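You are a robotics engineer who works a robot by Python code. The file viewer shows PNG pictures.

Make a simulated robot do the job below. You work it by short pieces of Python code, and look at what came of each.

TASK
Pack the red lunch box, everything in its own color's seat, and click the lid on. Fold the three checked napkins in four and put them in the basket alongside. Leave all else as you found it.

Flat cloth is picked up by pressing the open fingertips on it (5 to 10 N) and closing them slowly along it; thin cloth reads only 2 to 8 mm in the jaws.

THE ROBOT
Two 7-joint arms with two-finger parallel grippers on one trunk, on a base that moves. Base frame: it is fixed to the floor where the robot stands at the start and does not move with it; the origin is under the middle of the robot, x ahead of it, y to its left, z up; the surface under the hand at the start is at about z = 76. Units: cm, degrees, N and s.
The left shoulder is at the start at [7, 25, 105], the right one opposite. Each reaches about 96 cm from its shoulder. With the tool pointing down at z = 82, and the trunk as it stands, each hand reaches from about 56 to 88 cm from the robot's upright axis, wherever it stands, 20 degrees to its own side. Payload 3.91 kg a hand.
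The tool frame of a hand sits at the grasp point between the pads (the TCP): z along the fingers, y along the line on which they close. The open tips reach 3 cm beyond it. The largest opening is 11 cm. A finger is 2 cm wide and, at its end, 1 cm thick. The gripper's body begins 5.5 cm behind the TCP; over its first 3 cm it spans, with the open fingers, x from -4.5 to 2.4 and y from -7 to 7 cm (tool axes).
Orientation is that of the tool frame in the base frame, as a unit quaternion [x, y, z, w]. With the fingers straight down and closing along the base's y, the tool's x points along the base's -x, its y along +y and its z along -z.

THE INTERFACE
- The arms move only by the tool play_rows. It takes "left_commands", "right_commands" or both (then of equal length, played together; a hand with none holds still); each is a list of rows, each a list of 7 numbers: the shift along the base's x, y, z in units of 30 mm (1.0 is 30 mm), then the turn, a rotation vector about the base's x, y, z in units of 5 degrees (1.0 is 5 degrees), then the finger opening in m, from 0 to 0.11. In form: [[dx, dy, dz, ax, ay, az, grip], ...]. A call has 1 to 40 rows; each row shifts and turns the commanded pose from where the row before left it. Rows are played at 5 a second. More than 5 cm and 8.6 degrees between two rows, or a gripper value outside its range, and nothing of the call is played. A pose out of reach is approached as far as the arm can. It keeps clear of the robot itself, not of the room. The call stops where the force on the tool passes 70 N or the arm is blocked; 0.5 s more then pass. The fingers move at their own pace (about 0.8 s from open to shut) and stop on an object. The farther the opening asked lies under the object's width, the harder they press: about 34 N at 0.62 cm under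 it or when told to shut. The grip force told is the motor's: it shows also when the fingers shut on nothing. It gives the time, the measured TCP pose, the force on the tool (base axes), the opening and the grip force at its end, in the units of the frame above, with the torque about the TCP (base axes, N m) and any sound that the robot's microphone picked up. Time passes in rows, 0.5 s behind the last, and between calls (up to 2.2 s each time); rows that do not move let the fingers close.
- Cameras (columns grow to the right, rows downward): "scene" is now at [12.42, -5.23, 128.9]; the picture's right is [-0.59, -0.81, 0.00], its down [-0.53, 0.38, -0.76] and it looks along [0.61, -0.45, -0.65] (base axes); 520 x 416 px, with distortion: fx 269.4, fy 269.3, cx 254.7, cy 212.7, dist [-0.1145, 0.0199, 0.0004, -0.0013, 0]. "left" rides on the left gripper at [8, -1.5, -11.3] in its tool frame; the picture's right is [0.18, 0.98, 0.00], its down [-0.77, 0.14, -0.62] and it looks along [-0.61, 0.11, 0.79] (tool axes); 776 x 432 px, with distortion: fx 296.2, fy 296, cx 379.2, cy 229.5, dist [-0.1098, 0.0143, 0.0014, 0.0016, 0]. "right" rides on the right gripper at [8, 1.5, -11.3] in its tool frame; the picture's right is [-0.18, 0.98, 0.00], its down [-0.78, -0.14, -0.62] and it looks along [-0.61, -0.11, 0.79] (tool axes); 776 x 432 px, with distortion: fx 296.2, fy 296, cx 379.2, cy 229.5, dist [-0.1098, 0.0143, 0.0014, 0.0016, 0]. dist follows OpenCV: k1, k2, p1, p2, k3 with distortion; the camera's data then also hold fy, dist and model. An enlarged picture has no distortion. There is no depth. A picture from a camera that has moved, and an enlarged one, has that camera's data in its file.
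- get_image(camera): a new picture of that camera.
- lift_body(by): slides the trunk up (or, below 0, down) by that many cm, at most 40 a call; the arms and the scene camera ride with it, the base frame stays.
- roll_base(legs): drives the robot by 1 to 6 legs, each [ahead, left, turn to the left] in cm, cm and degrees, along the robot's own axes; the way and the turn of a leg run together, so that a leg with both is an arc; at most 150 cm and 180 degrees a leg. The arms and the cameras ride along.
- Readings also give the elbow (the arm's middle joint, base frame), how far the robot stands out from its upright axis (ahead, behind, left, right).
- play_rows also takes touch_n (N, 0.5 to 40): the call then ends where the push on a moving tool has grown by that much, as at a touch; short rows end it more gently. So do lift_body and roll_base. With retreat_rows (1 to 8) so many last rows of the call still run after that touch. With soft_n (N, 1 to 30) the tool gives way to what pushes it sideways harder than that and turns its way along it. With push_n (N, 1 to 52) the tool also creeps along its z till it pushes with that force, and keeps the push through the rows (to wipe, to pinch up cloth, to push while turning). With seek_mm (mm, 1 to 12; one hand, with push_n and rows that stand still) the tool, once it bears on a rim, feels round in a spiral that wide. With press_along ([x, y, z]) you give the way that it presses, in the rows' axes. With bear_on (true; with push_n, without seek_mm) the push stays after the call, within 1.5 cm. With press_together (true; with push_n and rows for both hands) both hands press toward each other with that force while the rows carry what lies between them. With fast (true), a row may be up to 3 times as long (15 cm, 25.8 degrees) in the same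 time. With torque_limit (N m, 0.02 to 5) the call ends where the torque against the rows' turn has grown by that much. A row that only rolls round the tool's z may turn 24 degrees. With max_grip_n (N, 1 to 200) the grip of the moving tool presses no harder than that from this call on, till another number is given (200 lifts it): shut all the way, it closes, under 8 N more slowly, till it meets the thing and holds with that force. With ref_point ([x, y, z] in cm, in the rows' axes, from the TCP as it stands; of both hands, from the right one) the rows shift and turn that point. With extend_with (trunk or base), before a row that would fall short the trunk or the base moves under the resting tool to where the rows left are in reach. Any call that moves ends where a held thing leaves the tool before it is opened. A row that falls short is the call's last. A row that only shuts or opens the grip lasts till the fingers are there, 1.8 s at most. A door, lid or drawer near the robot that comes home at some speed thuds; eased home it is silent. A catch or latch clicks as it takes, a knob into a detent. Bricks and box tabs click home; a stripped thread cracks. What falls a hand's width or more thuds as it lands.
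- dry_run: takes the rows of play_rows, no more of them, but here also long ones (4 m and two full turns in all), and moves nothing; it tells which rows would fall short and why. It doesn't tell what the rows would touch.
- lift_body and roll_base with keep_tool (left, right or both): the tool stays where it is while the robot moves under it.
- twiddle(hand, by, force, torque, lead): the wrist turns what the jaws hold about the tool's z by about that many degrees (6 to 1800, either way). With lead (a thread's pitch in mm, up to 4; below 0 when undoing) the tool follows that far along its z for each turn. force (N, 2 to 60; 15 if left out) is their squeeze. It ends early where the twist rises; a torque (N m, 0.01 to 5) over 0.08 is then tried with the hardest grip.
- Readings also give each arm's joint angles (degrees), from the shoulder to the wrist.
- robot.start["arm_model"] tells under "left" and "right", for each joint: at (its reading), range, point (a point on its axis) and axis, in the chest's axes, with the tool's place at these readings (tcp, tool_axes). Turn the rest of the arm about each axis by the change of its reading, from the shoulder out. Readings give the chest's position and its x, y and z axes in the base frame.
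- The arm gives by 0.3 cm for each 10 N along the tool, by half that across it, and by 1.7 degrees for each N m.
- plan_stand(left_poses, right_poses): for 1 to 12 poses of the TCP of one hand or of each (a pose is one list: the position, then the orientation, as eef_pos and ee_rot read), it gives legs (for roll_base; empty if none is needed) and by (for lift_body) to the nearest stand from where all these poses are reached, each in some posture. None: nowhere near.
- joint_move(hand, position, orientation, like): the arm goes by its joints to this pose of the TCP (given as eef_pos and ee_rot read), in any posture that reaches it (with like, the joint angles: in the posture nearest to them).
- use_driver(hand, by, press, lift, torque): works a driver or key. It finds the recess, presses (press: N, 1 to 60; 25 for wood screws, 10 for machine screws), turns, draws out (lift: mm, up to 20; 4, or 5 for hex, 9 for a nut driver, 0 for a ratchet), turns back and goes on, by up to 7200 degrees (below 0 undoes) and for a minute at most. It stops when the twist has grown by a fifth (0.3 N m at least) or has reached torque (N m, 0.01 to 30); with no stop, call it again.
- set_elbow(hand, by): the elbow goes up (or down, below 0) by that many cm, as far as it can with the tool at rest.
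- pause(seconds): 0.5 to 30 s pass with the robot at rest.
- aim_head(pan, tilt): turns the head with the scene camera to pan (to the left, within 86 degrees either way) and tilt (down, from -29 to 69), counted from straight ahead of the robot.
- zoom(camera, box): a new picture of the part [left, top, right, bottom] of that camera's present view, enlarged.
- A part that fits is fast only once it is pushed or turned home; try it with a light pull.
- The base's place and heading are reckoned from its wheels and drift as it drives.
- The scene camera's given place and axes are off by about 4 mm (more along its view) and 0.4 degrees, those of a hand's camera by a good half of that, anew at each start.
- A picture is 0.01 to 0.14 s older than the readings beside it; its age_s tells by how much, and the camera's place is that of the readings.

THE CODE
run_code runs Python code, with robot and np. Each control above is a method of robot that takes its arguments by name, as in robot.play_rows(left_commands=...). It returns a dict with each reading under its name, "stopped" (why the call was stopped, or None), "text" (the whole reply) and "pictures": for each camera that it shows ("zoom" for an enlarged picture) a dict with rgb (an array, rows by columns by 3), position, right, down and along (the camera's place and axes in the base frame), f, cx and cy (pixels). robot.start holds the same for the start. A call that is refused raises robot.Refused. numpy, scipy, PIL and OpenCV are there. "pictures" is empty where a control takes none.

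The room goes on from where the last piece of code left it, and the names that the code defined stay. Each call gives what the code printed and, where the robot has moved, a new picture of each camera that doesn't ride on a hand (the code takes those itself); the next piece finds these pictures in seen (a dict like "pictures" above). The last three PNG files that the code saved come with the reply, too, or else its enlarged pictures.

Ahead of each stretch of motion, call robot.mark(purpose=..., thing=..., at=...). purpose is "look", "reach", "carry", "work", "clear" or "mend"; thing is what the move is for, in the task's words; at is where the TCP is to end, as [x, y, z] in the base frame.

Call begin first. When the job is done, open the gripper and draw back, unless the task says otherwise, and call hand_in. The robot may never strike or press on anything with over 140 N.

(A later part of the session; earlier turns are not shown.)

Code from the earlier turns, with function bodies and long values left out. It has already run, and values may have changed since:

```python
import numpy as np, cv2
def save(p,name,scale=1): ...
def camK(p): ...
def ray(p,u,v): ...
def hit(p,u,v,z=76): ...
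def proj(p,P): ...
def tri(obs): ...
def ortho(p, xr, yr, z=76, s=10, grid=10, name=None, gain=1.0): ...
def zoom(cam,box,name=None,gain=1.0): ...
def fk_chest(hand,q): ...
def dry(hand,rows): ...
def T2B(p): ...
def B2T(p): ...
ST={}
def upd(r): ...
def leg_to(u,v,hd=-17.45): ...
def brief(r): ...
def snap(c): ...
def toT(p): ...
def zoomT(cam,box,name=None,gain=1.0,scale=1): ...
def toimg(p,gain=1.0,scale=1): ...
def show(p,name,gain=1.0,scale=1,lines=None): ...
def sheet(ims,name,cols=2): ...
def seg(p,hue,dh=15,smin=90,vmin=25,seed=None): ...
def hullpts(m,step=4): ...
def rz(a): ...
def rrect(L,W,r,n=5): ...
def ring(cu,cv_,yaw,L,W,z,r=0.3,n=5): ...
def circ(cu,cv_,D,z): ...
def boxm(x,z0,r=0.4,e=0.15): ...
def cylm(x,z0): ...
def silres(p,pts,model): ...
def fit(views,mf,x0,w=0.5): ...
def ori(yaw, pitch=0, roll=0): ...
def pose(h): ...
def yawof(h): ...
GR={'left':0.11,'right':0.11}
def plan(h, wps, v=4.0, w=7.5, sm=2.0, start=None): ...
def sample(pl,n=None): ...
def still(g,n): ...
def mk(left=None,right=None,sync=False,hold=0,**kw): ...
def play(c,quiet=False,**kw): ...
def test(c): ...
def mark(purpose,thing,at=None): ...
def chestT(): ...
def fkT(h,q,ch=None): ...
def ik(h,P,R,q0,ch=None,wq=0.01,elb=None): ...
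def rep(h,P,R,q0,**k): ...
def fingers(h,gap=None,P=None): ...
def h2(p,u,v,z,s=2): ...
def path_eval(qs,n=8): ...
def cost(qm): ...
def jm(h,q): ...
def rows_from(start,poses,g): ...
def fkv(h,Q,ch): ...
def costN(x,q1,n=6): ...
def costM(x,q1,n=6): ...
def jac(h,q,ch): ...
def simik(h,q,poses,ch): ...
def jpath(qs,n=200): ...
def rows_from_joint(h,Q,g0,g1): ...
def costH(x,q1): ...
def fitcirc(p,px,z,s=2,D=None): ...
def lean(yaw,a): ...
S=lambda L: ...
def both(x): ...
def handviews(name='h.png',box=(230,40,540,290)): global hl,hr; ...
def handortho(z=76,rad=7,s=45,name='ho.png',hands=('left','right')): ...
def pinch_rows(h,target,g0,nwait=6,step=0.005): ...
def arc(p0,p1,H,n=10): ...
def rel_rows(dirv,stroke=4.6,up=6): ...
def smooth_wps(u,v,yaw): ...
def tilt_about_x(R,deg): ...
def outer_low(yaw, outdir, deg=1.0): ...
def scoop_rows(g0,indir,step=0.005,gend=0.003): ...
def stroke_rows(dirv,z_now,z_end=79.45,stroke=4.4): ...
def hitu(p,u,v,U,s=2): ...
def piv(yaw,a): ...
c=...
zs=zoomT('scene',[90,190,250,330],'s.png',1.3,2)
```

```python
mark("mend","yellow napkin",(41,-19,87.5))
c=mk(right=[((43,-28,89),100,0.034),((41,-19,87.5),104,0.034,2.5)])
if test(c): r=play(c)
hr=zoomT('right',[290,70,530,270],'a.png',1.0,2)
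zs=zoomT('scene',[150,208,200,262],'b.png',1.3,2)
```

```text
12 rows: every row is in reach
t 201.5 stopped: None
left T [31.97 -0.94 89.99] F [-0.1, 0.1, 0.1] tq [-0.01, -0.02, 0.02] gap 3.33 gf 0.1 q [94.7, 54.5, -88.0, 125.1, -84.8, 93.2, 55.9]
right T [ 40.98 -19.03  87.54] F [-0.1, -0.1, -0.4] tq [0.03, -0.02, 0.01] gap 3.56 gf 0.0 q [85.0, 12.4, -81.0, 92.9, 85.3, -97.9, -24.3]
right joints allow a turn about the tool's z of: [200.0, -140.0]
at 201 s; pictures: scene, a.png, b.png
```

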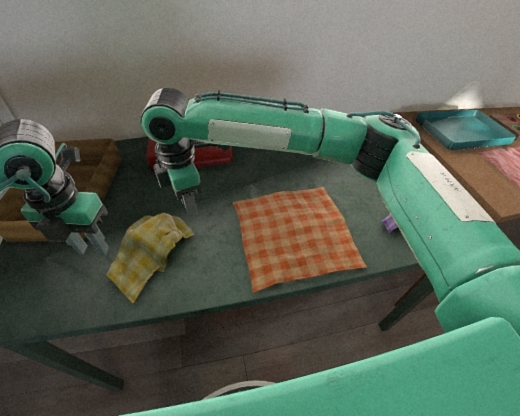

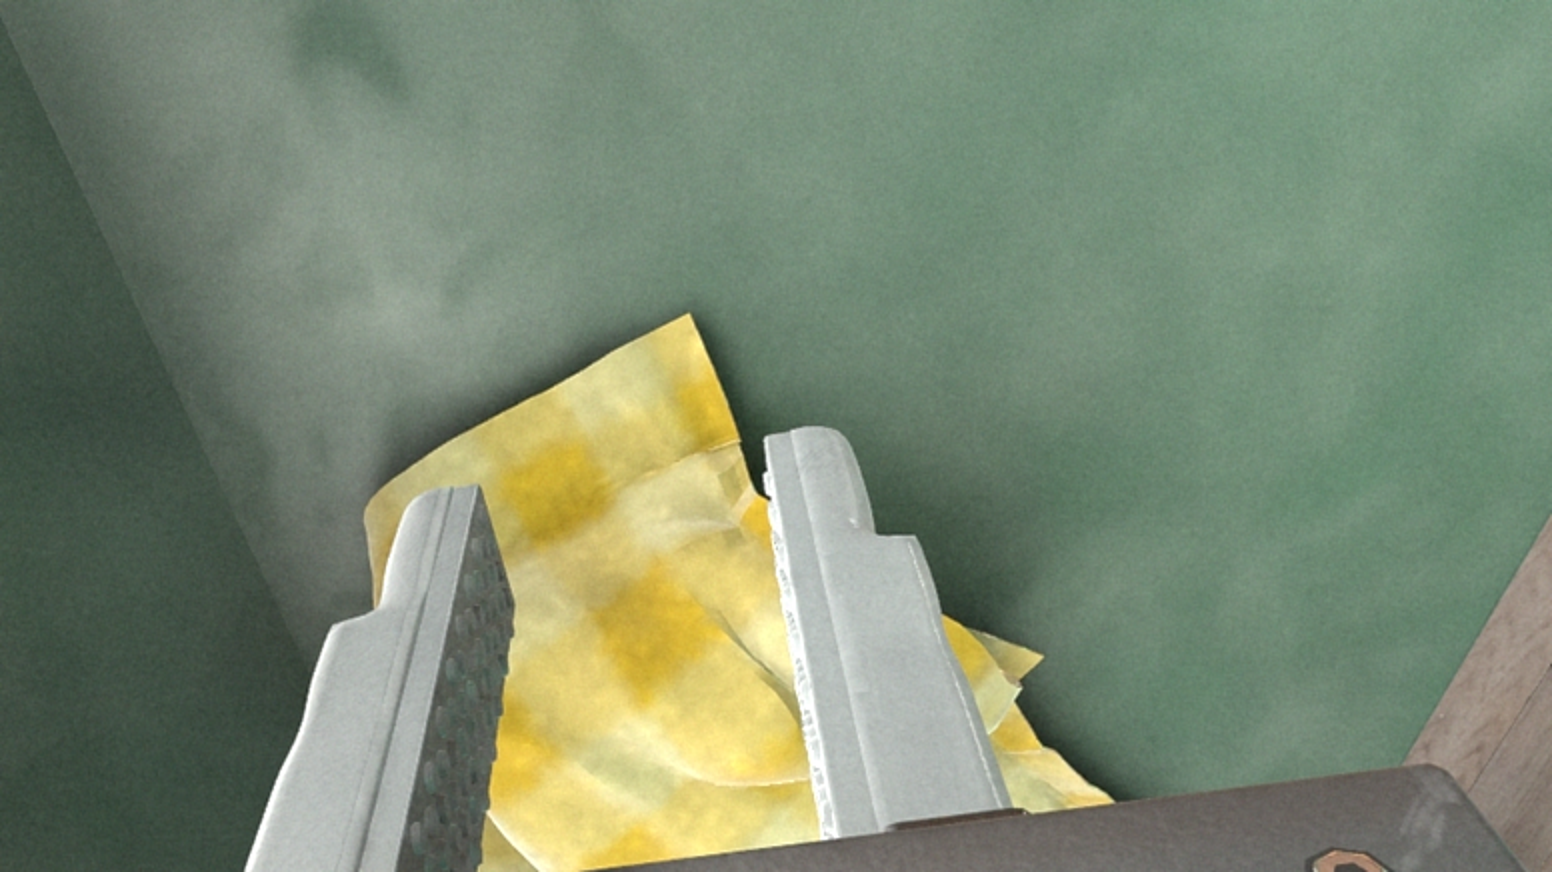

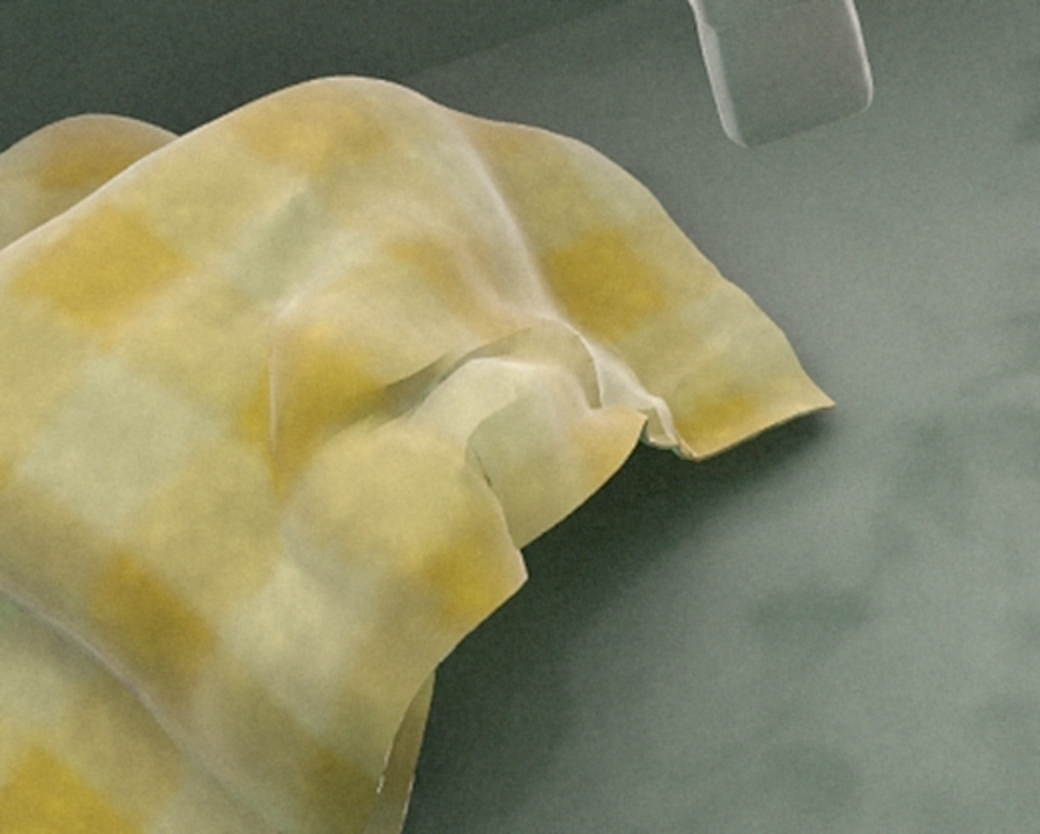

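```python
def t2(obs): 
    X,e=tri([(p,(u+.5)/s-.5,(v+.5)/s-.5) for p,u,v,s in obs]); return X.round(2),np.round(e,2)
print(t2([(hr,689,314,2),(zs,835,403,2)]),t2([(hr,740,441,2),(zs,698,459,2)]))
FL=h2(hr,689,314,76.4); E=h2(hr,740,441,76.4); G=h2(hr,520,405,76.6); print(FL.round(2),E.round(2),G.round(2))
def corner_pose(C,e,n,along=1.6,gap=3.4,out=0.4):
    e=np.array(e[:2],float);e/=np.linalg.norm(e); nn=np.array([-e[1],e[0]]); nn*=np.sign(nn@np.array(n[:2]))
    return np.array(C[:2])+e*along+nn*(gap/2-out),nn
pR,nR=corner_pose(FL,E-FL,G-FL,1.4); pL,nL=corner_pose((26.1,-5.7),(7.4,-6),(1,1))
yR=np.degrees(np.arctan2(nR[1],nR[0]))+90; yL=np.degrees(np.arctan2(nL[1],nL[0]))+90; print(pR,yR,pL,yL)
c=mk(left=[((*pL,85),outer_low(yL,-nL,0.8),0.034),((*pL,81.2),None,None,2)],right=[((*pR,84),outer_low(yR,-nR,0.8),0.034),((*pR,82),None,None,2)],v=3,sync=True)
mark("mend","yellow napkin",(*pL,81.2))
if test(c): r=play(c)
handviews(); handortho(z=76.3)
```

```text
(array([ 39.97, -18.86,  76.27]), array([0.01, 0.01])) (array([ 38.78, -16.76,  77.  ]), array([0.06, 0.06]))
[ 39.98 -18.92  76.4 ] [ 38.72 -16.4   76.4 ] [ 43.11 -16.99  76.6 ]
[ 40.51513598 -17.08387809] 116.48035356669371 [28.16155174 -5.69790066] 140.96448710125313
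8 rows: every row is in reach
t 204.0 stopped: None
left T [28.29 -5.75 81.22] F [-0.1, -0.1, 0.2] tq [0.01, 0.0, 0.01] gap 3.33 gf 0.1 q [86.4, 48.3, -94.3, 130.2, -97.2, 86.6, 43.6]
right T [ 40.52 -17.05  82.  ] F [-0.3, -0.2, -1.0] tq [0.04, -0.06, 0.0] gap 3.56 gf 0.0 q [81.1, 10.1, -84.9, 91.7, 80.2, -93.5, -35.6]
left joints allow a turn about the tool's z of: [210.0, -130.0]
right joints allow a turn about the tool's z of: [210.0, -130.0]
at 204 s; pictures: scene, h.png, ho.png
```

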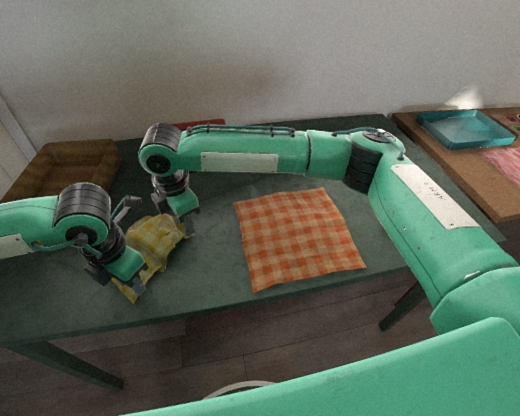

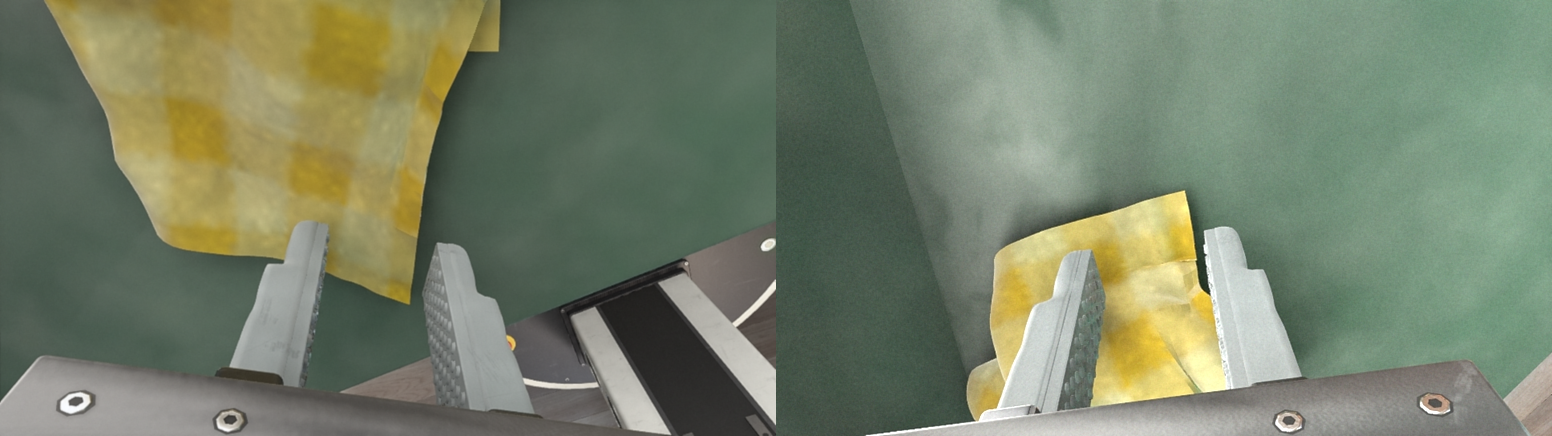

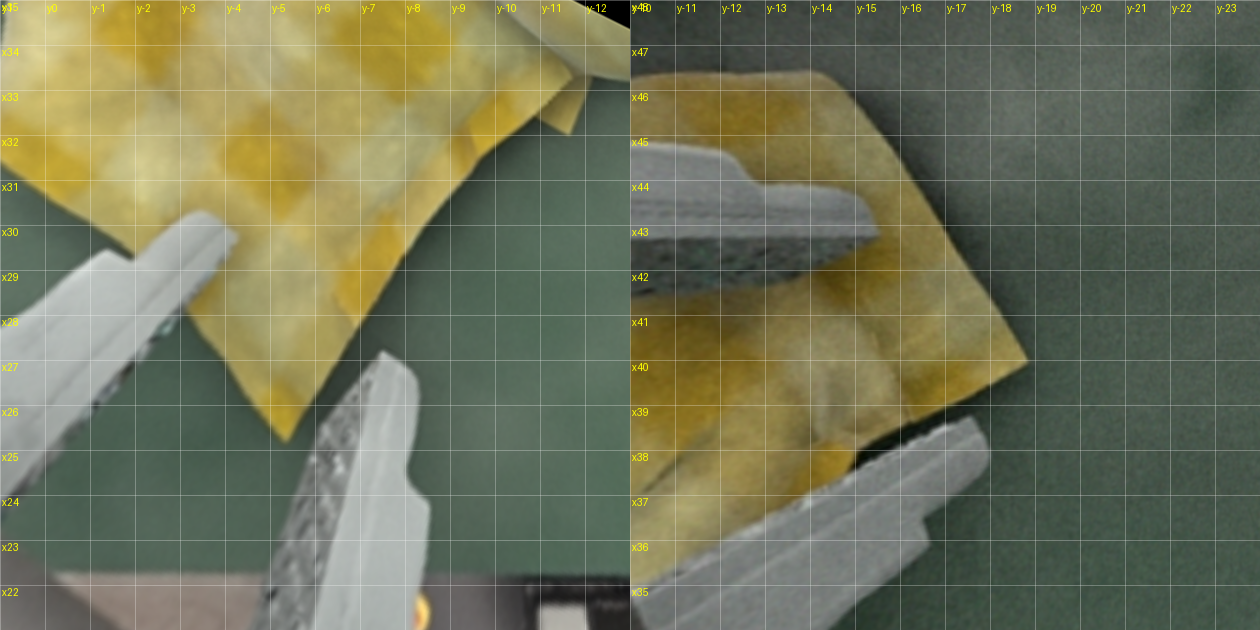

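```python
import inspect
sc=toT(snap('scene')); show(sc,'a.png',1.0,2)
z=zoomT('scene',[80,190,270,340],'b.png')
handviews('h.png',(130,10,640,330))
for h in ['left','right']: print(h,pose(h)[0].round(2),round(yawof(h),1))
print({k:v for k,v in ST.items() if 'joint' in k})
```

```text
left [28.29 -5.75 81.22] 141.2
right [ 40.52 -17.05  82.  ] 116.4
{'left_joint angles': [86.4, 48.3, -94.3, 130.2, -97.2, 86.6, 43.6], 'right_joint angles': [81.1, 10.1, -84.9, 91.7, 80.2, -93.5, -35.6], "left joints allow a turn about the tool's z of": [210.0, -130.0], "right joints allow a turn about the tool's z of": [210.0, -130.0]}
at 204 s; pictures: a.png, b.png, h.png
```

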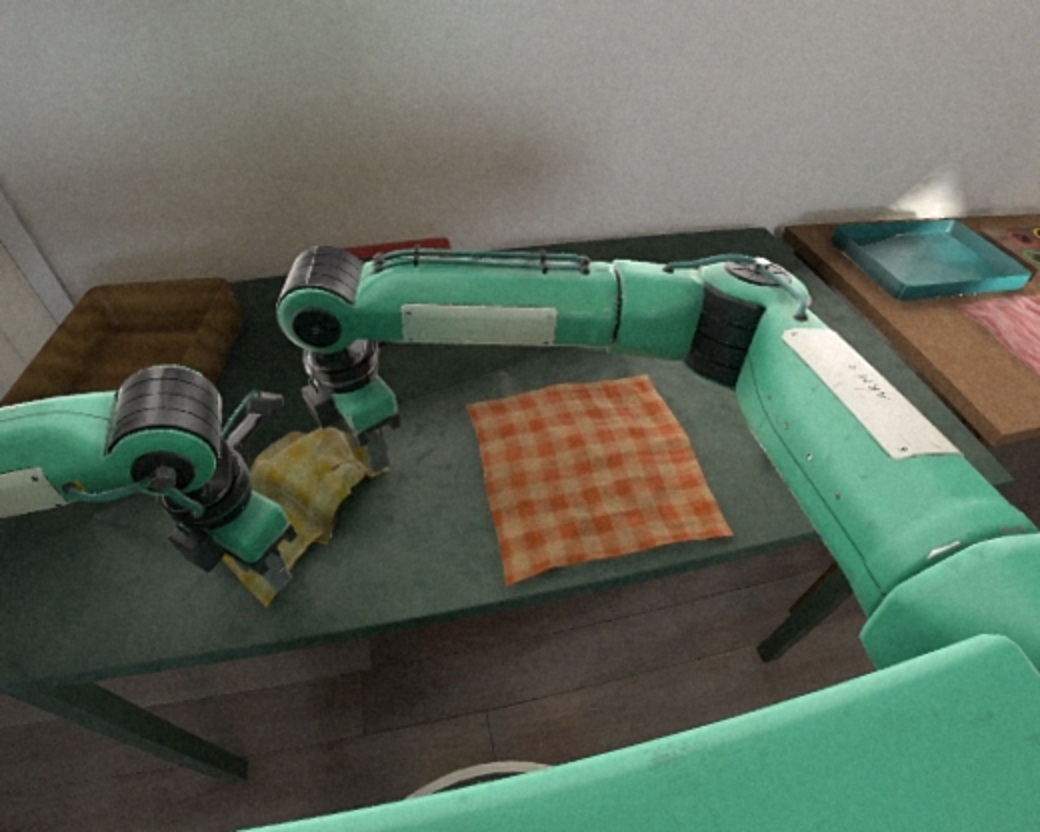

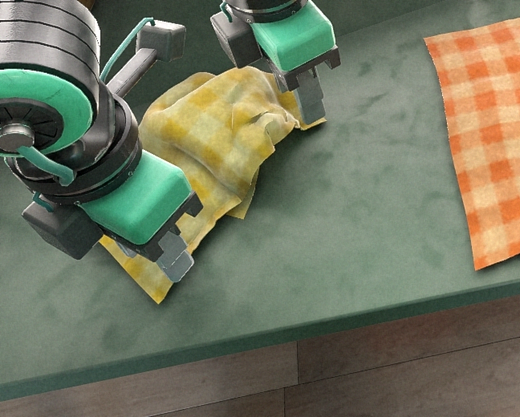

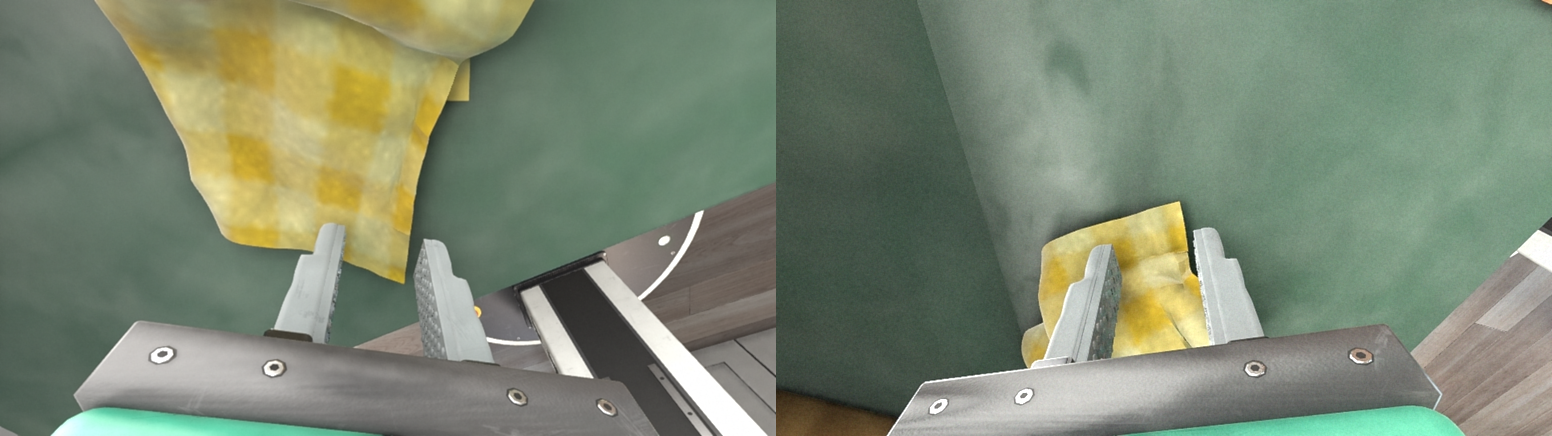

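```python
handortho(76.1,7,45)
cl,nl=corner_pose((25.2,-5.35),(np.cos(np.radians(-33)),np.sin(np.radians(-33))),(0.55,0.83),along=1.6,gap=3.4,out=0.4); print(cl,nl,np.degrees(np.arctan2(nl[1],nl[0]))+90)
cr,nr=corner_pose((39.95,-18.85),(-1.25,2.45),(0.89,0.45),along=1.6,gap=3.4,out=0.4); print(cr,nr,np.degrees(np.arctan2(nr[1],nr[0]))+90)
print(GR)
```

```text
[27.24990365 -5.13115072] [0.54463904 0.83867057] 147.0
[ 40.38083788 -16.83396956] [0.89076187 0.45447034] 117.03086025984298
{'left': 0.034, 'right': 0.034}
at 204 s; pictures: ho.png
```

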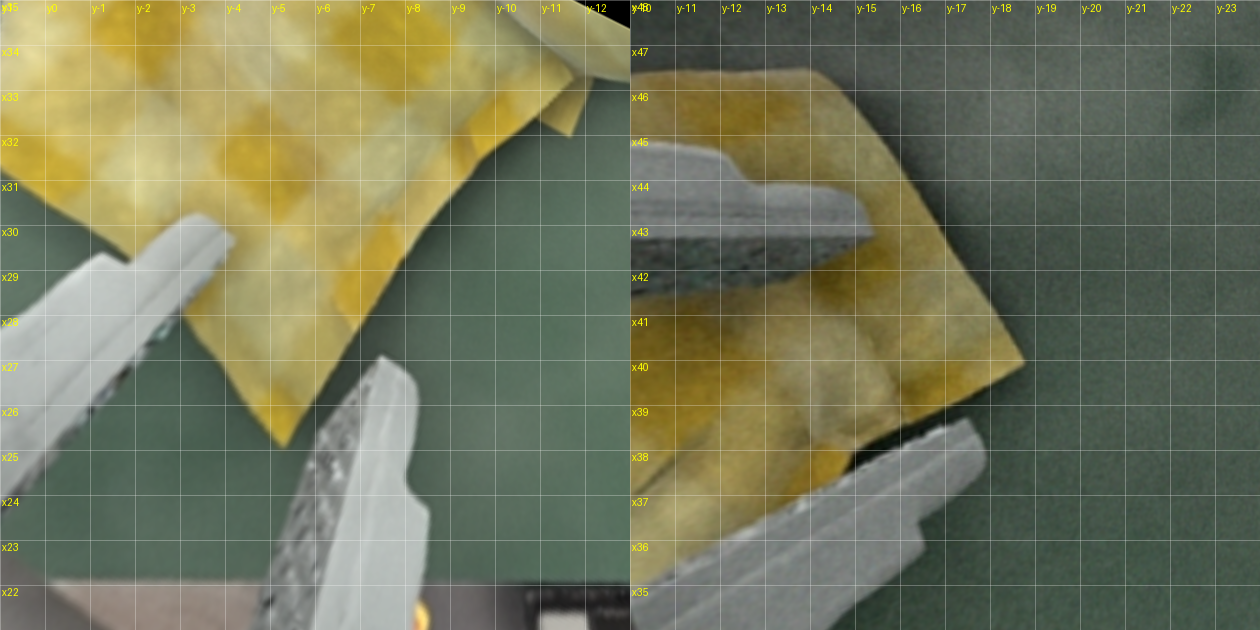

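```python
cl,nl=corner_pose((25.15,-5.3),(np.cos(np.radians(-32)),np.sin(np.radians(-32))),(0.55,0.83),along=2.3,gap=3.4,out=0.3)
cr,nr=corner_pose((39.95,-18.8),(-1.25,2.65),(0.89,0.45),along=1.7,gap=3.4,out=0.3)
yl=np.degrees(np.arctan2(nl[1],nl[0]))+90; yr=np.degrees(np.arctan2(nr[1],nr[0]))+90
print(cl,yl,cr,yr)
mark('reach','yellow checked napkin',[*cl,79.2])
c=mk(left=[((*cl,80.2),outer_low(yl,-nl,0.8),0.034,1.5),((*cl,79.45),None,None,0.7)],right=[((*cr,80.2),outer_low(yr,-nr,0.8),0.034,1.5),((*cr,79.45),None,None,0.7)],sm=1.0,sync=True)
if test(c):
    play(c,quiet=True)
    mark('work','yellow checked napkin',[*cl,79.2])
    c={'left_commands':still(0.034,5)+scoop_rows(0.034,nl),'right_commands':still(0.034,5)+scoop_rows(0.034,nr)}
    play(c,push_n=7.5)
    handviews('h.png',(130,10,640,330))
```

```text
[27.84239759 -5.33154697] 148.0 [ 40.49095248 -16.66520015] 115.25316339457387
4 rows: every row is in reach
t 208.0 stopped: None
left T [28.6  -4.21 79.15] F [-1.7, -0.7, 7.6] tq [-0.01, 0.02, 0.0] gap 0.21 gf 29.2 q [84.2, 50.4, -95.4, 129.5, -100.1, 85.5, 47.4]
right T [ 41.83 -16.06  79.18] F [-2.5, -1.0, 7.7] tq [0.05, -0.05, 0.01] gap 0.21 gf 17.5 q [79.6, 8.4, -86.6, 87.2, 78.9, -90.7, -36.9]
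left joints allow a turn about the tool's z of: [220.0, -120.0]
right joints allow a turn about the tool's z of: [220.0, -130.0]
at 208 s; pictures: scene, h.png
```

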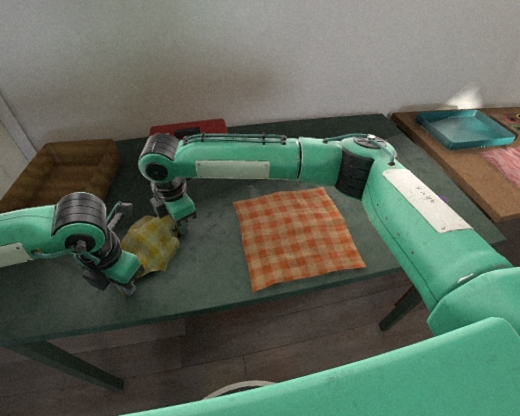

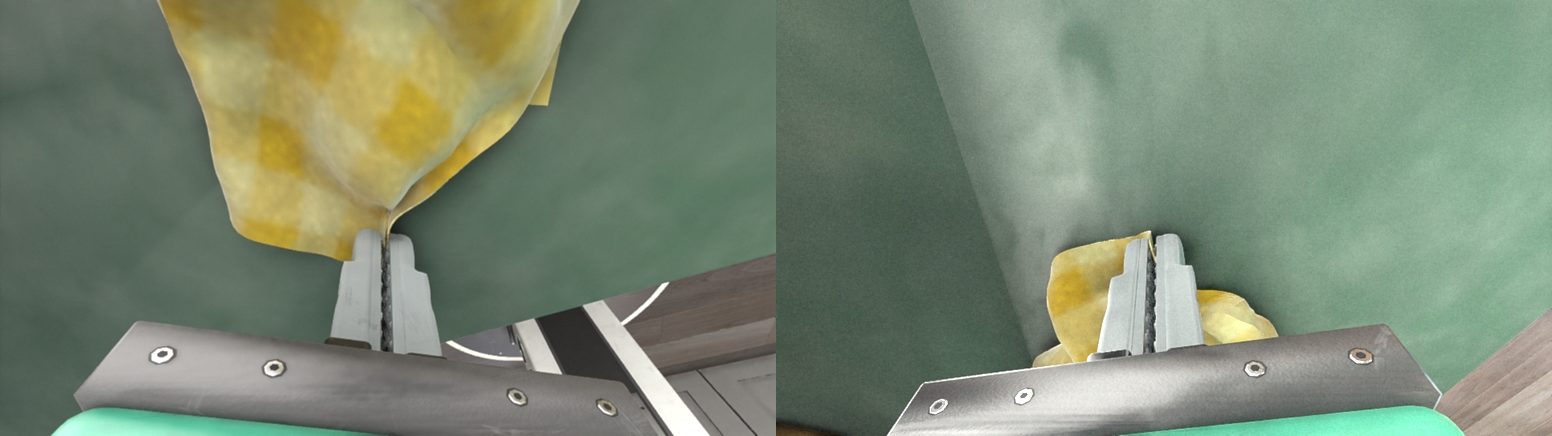

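```python
L1=np.array([31,-1.4,104.]);R1=np.array([31,-23.0,104.])
pl=pose('left')[0];pr=pose('right')[0]
def mid(s,z,sep):
    cen=(1-s)*(pl+pr)/2+s*(L1+R1)/2; a0=np.arctan2(*(pl-pr)[1::-1]); a=a0+(np.pi/2-a0)*s
    d=np.array([np.cos(a),np.sin(a),0])*sep/2; cen[2]=z
    return cen+d,cen-d
Lw=[];Rw=[]
for s,z,sep,pit in[(0,83,17.9,0),(0.25,90,19.3,0),(0.6,97,20.6,5),(1,104,21.6,12)]:
    a,b=mid(s,z,sep); Lw.append((a,ori(148+(90-148)*s,pit),0)); Rw.append((b,ori(115+(90-115)*s,pit),0))
c=mk(left=Lw,right=Rw,v=2.6,sync=True)
ok=test(c)
# check separation along the rows
P=np.cumsum(np.array(c['left_commands'])[:,:3]*3,0)+T2B(pl); Q=np.cumsum(np.array(c['right_commands'])[:,:3]*3,0)+T2B(pr)
print(np.linalg.norm(P-Q,axis=1).round(1),(P-Q)[:,2].round(1))
```

```text
14 rows: every row is in reach
[17.8 17.9 18.  18.3 18.8 19.2 19.5 19.9 20.3 20.6 20.8 21.1 21.5 21.6] [-0.1 -0.3 -0.4 -0.4 -0.4 -0.3 -0.2  0.   0.1  0.2  0.2  0.1  0.   0. ]
at 208 s; pictures: scene
```

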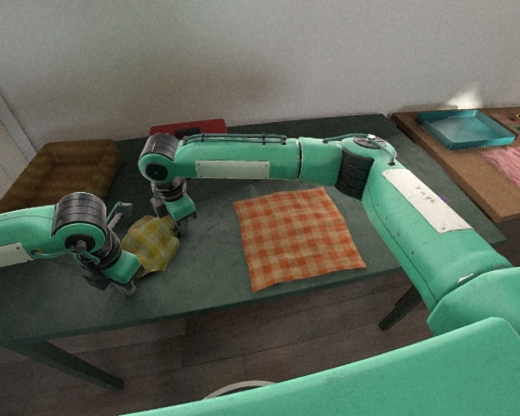

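```python
mark('mend','yellow checked napkin',L1)
r=play(c)
sc=toT(snap('scene')); show(sc,'a.png',1.0,2)
handviews('h.png',(130,10,640,330))
```

```text
t 211.3 stopped: None
left T [ 31.06  -1.29 103.75] F [-1.0, -2.8, -0.5] tq [-0.09, 0.0, 0.01] gap 0.21 gf 28.7 q [105.9, 53.8, -76.7, 126.4, -78.2, 101.7, -15.7]
right T [ 31.1  -22.88 103.73] F [0.5, 3.0, -0.8] tq [0.1, -0.09, 0.03] gap 0.21 gf 18.4 q [105.4, 19.1, -77.7, 113.2, 98.5, -100.4, 5.0]
left joints allow a turn about the tool's z of: [150.0, -190.0]
right joints allow a turn about the tool's z of: [170.0, -170.0]
at 214 s; pictures: scene, a.png, h.png
```

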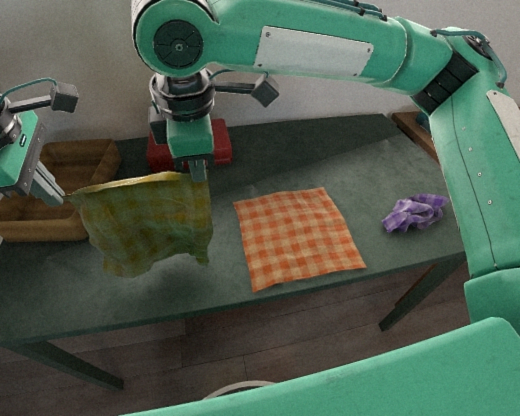

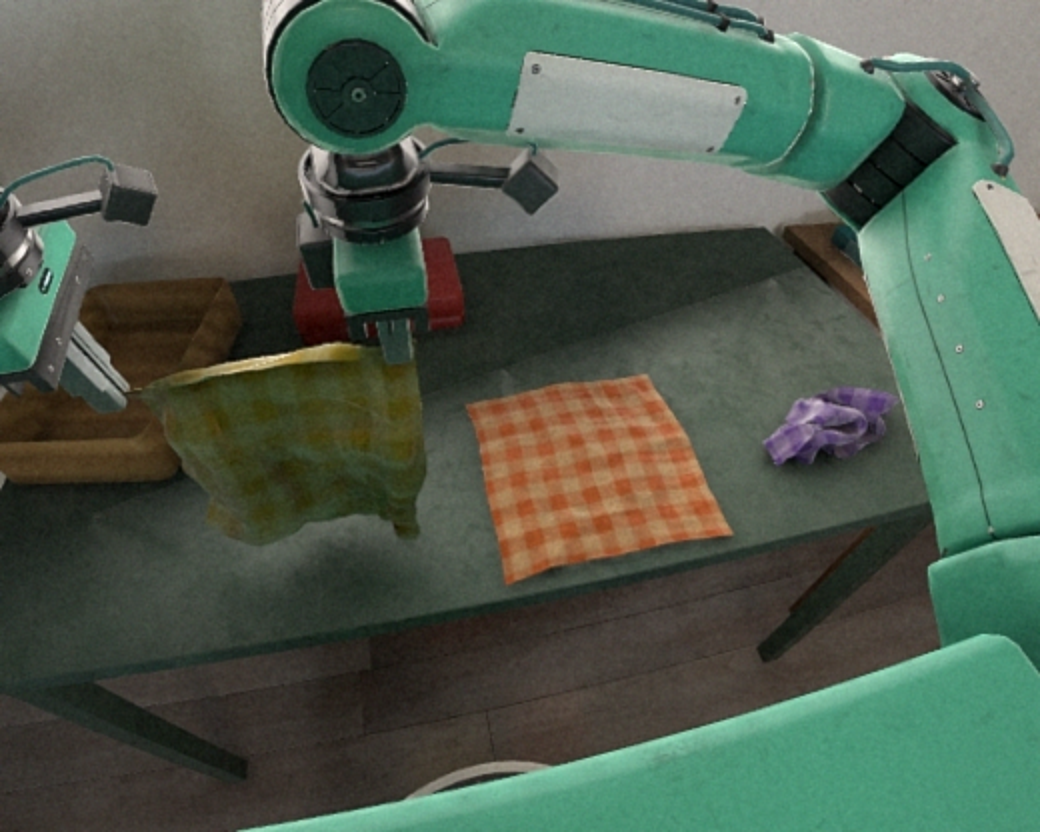

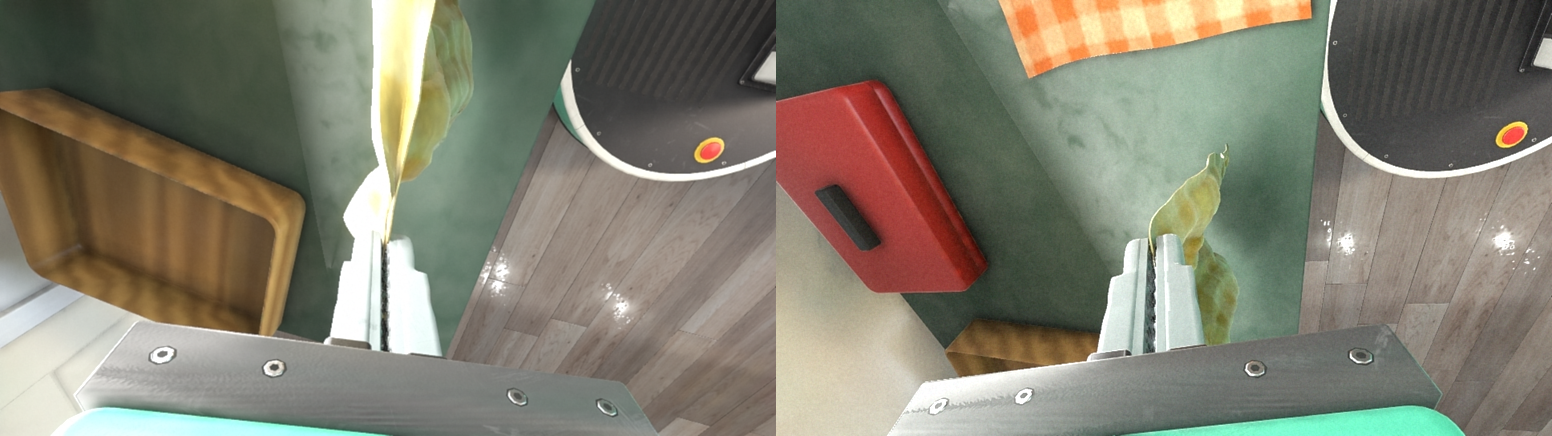

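```python
zy=zoomT('scene',[50,155,230,295],'a.png',1.4,2)
zp=zoomT('scene',[372,180,462,252],'b.png',1.2,2)
zl=zoomT('left',[300,0,560,260],'c.png',0.8,1.5)
```

```text
at 214 s; pictures: a.png, b.png, c.png
```

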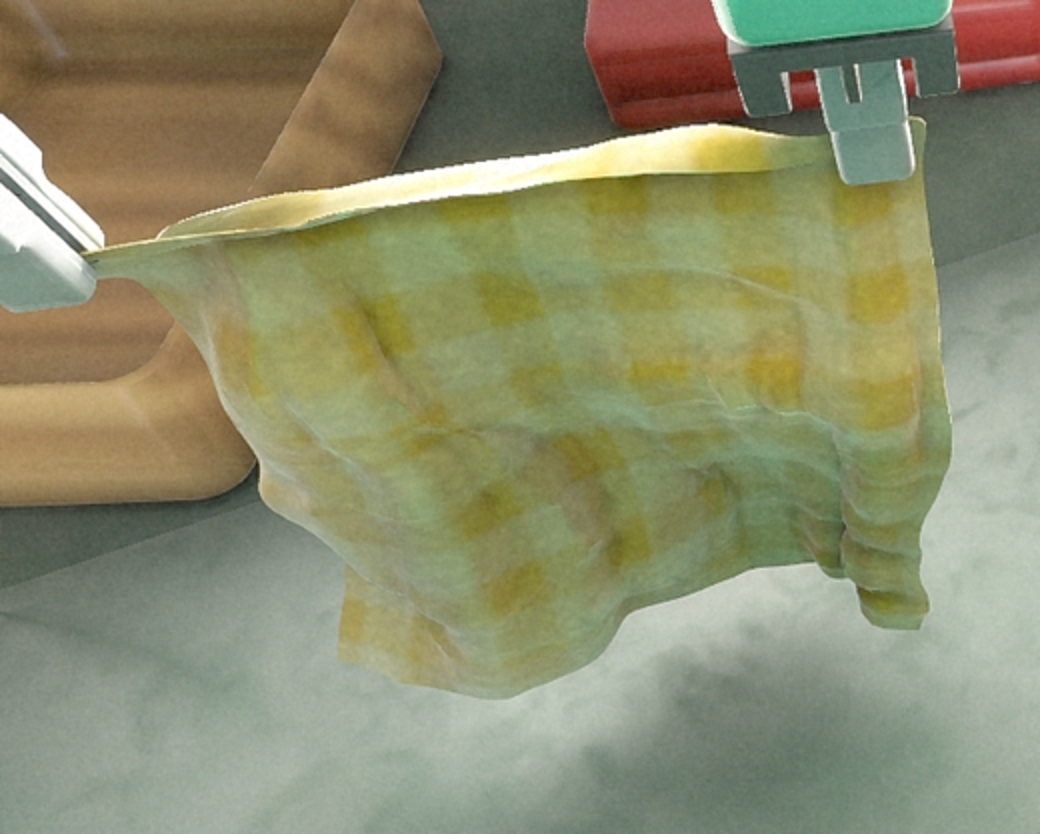

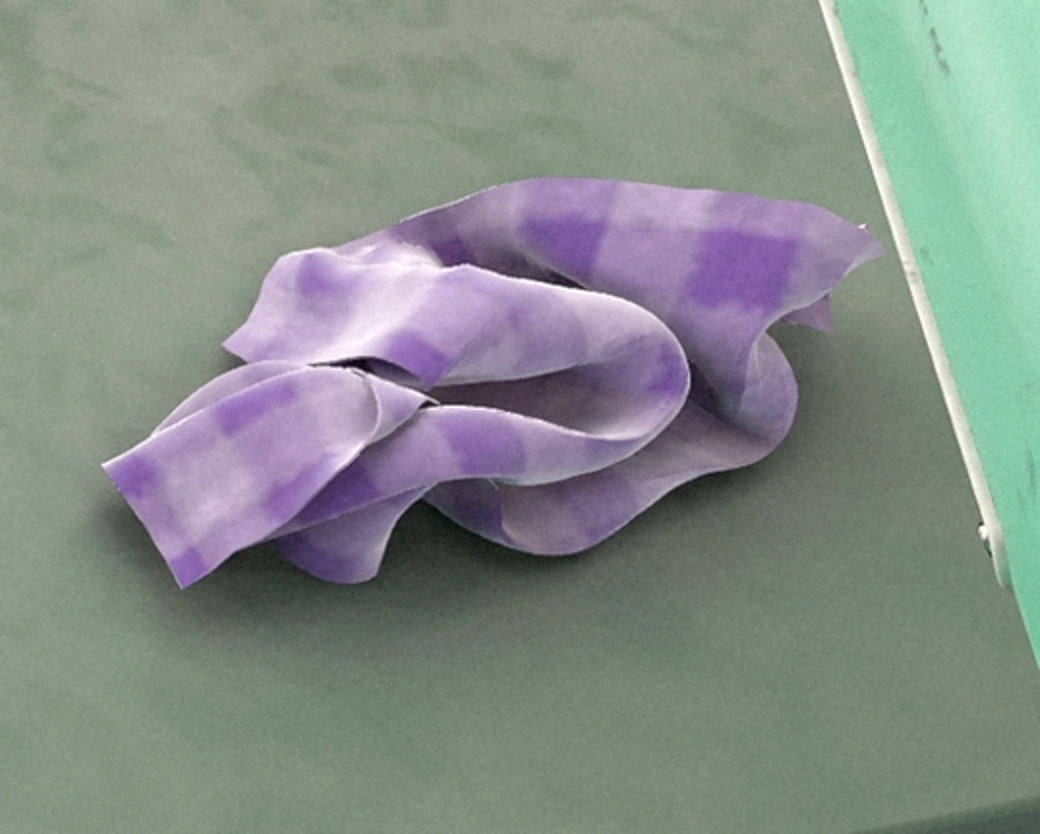

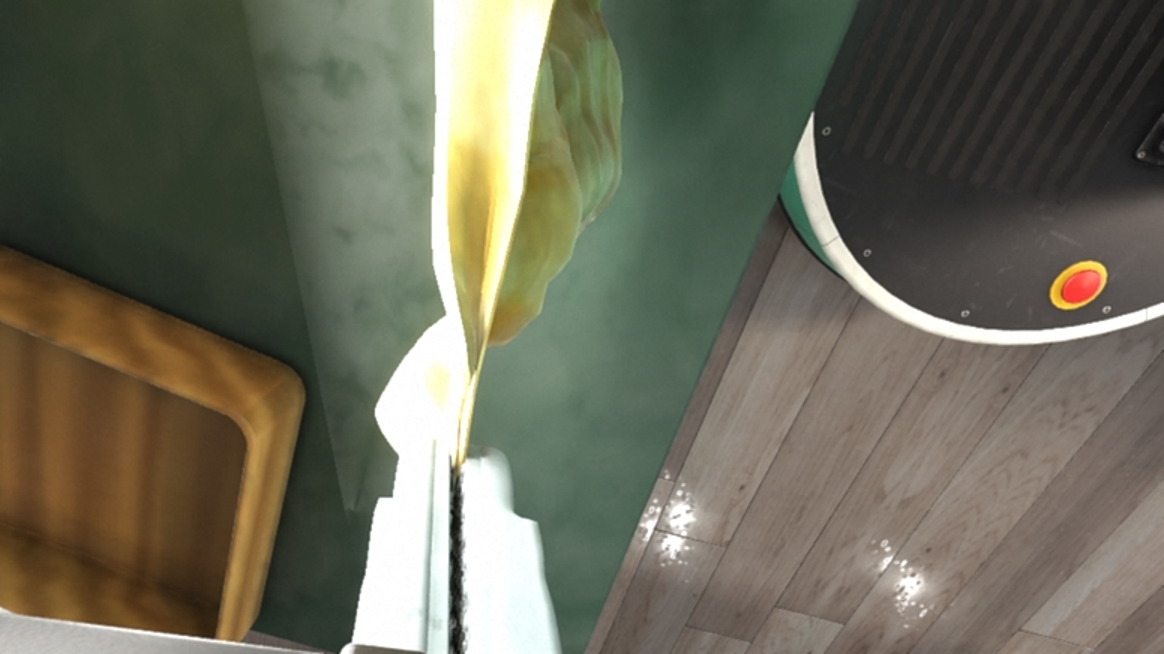

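```python
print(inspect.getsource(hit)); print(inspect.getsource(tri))
def ray(p,u,v,s=2):
    a=h2(p,u,v,76,s); o=np.array(p['position']); d=a-o; return o,d/np.linalg.norm(d)
for nm,(u,v) in dict(LL=(340,658),LR=(920,628),Lm=(505,697),m=(700,585),m2=(815,562),topR=(922,120),hemmid=(500,192)).items():
    o,d=ray(zy,u,v)
    print(nm,[ (o+d*(uu-o[0])/d[0]).round(1) for uu in (28,30,32)])
hr=zoomT('right',[330,110,500,280],'a.png',1.0,1.5)
```

```text
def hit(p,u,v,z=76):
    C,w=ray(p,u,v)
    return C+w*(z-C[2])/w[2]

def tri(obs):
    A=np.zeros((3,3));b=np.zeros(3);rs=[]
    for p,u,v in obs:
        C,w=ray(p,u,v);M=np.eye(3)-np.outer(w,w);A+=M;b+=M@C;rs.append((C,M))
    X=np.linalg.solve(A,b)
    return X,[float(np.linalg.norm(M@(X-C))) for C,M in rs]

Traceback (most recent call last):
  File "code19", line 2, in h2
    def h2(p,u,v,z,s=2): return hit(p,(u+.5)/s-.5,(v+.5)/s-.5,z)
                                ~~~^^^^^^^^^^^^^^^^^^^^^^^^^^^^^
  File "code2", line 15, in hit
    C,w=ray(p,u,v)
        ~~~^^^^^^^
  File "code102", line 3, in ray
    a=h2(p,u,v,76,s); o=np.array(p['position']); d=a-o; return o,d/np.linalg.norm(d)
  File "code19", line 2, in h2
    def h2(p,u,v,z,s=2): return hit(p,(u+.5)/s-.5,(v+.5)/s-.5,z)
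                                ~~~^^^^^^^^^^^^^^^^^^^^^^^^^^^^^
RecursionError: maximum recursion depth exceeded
at 214 s; pictures: none, as the robot has not moved
```

```python
def ray(p,u,v):
    K,d,R,C=camK(p)
    xy=cv2.undistortPointsIter(np.array([[[u,v]]],float),K,d,None,None,(cv2.TERM_CRITERIA_COUNT|cv2.TERM_CRITERIA_EPS,100,1e-9))[0,0]
    w=R.T@np.array([xy[0],xy[1],1.])
    return C,w/np.linalg.norm(w)
def ray2(p,u,v,s=2): return ray(p,(u+.5)/s-.5,(v+.5)/s-.5)
for nm,(u,v) in dict(LL=(340,658),LR=(920,628),Lm=(505,697),m=(700,585),m2=(815,562),topR=(922,120),hemmid=(500,192)).items():
    o,d=ray2(zy,u,v)
    print(nm,[ (o+d*(uu-o[0])/d[0]).round(1) for uu in (28,30,32)])
hr=zoomT('right',[330,110,500,280],'a.png',1.0,1.5)
```

```text
LL [array([28. , -2.7, 85.5]), array([30. , -1.2, 82.5]), array([32. ,  0.3, 79.6])]
LR [array([ 28. , -21.4,  80.9]), array([ 30. , -21.1,  77.6]), array([ 32. , -20.9,  74.4])]
Lm [array([28. , -6.6, 81.3]), array([30. , -5.4, 78.1]), array([32. , -4.1, 74.9])]
m [array([ 28. , -14.6,  86.1]), array([ 30. , -13.9,  83.2]), array([ 32. , -13.2,  80.3])]
m2 [array([ 28. , -18.5,  86.2]), array([ 30. , -18. ,  83.4]), array([ 32. , -17.6,  80.5])]
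topR [array([ 28. , -24.5, 104.6]), array([ 30. , -24.5, 103. ]), array([ 32. , -24.4, 101.4])]
hemmid [array([ 28. , -14.1, 104.1]), array([ 30. , -13.3, 102.4]), array([ 32. , -12.6, 100.8])]
at 214 s; pictures: a.png
```

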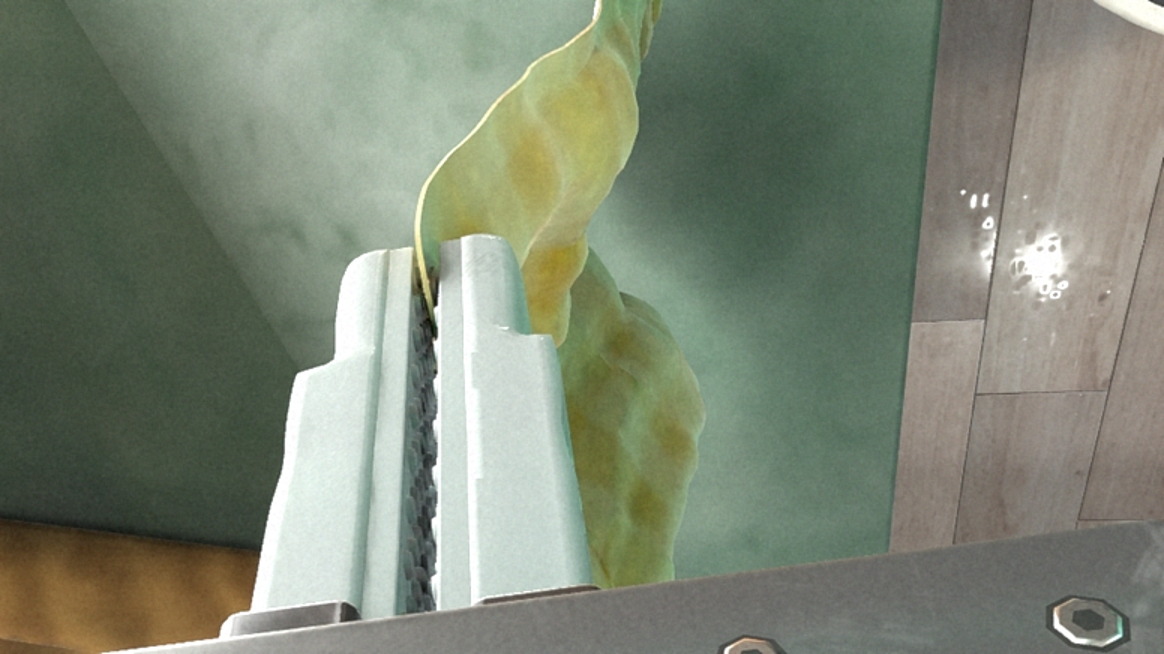

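```python
Lw=[];Rw=[]
for u,z,pit,dv in[(28.6,100.3,10,-0.3),(31,96.5,7,-0.6),(37.5,90,3,-0.9),(45,84,0,-1.0),(50,81.5,0,-1.0),(54,80.8,0,-1.0)]:
    Lw.append(((u,-1.4+dv,z),ori(90,pit),0)); Rw.append(((u,-22.8+dv,z),ori(90,pit),0))
c=mk(left=Lw,right=Rw,v=2.2,sync=True)
if test(c):
    mark('mend','yellow checked napkin',Lw[-1][0])
    r=play(c)
    sc=toT(snap('scene')); show(sc,'a.png',1.0,2)
    zy=zoomT('scene',[90,160,260,320],'b.png',1.3,2)
    handviews('h.png',(130,10,776,400))
```

```text
19 rows: every row is in reach
t 218.1 stopped: None
left T [54.02 -2.37 80.79] F [-0.4, -1.4, 0.1] tq [-0.03, -0.01, 0.03] gap 0.21 gf 28.7 q [85.1, 34.6, -89.3, 81.2, -94.3, 87.5, -43.2]
right T [ 53.95 -23.78  80.73] F [0.2, 1.9, -0.7] tq [-0.02, -0.06, 0.02] gap 0.21 gf 18.0 q [85.8, 11.2, -90.6, 69.4, 86.0, -87.3, -32.0]
left joints allow a turn about the tool's z of: [120.0, -210.0]
right joints allow a turn about the tool's z of: [200.0, -140.0]
at 218 s; pictures: scene, a.png, b.png, h.png
```

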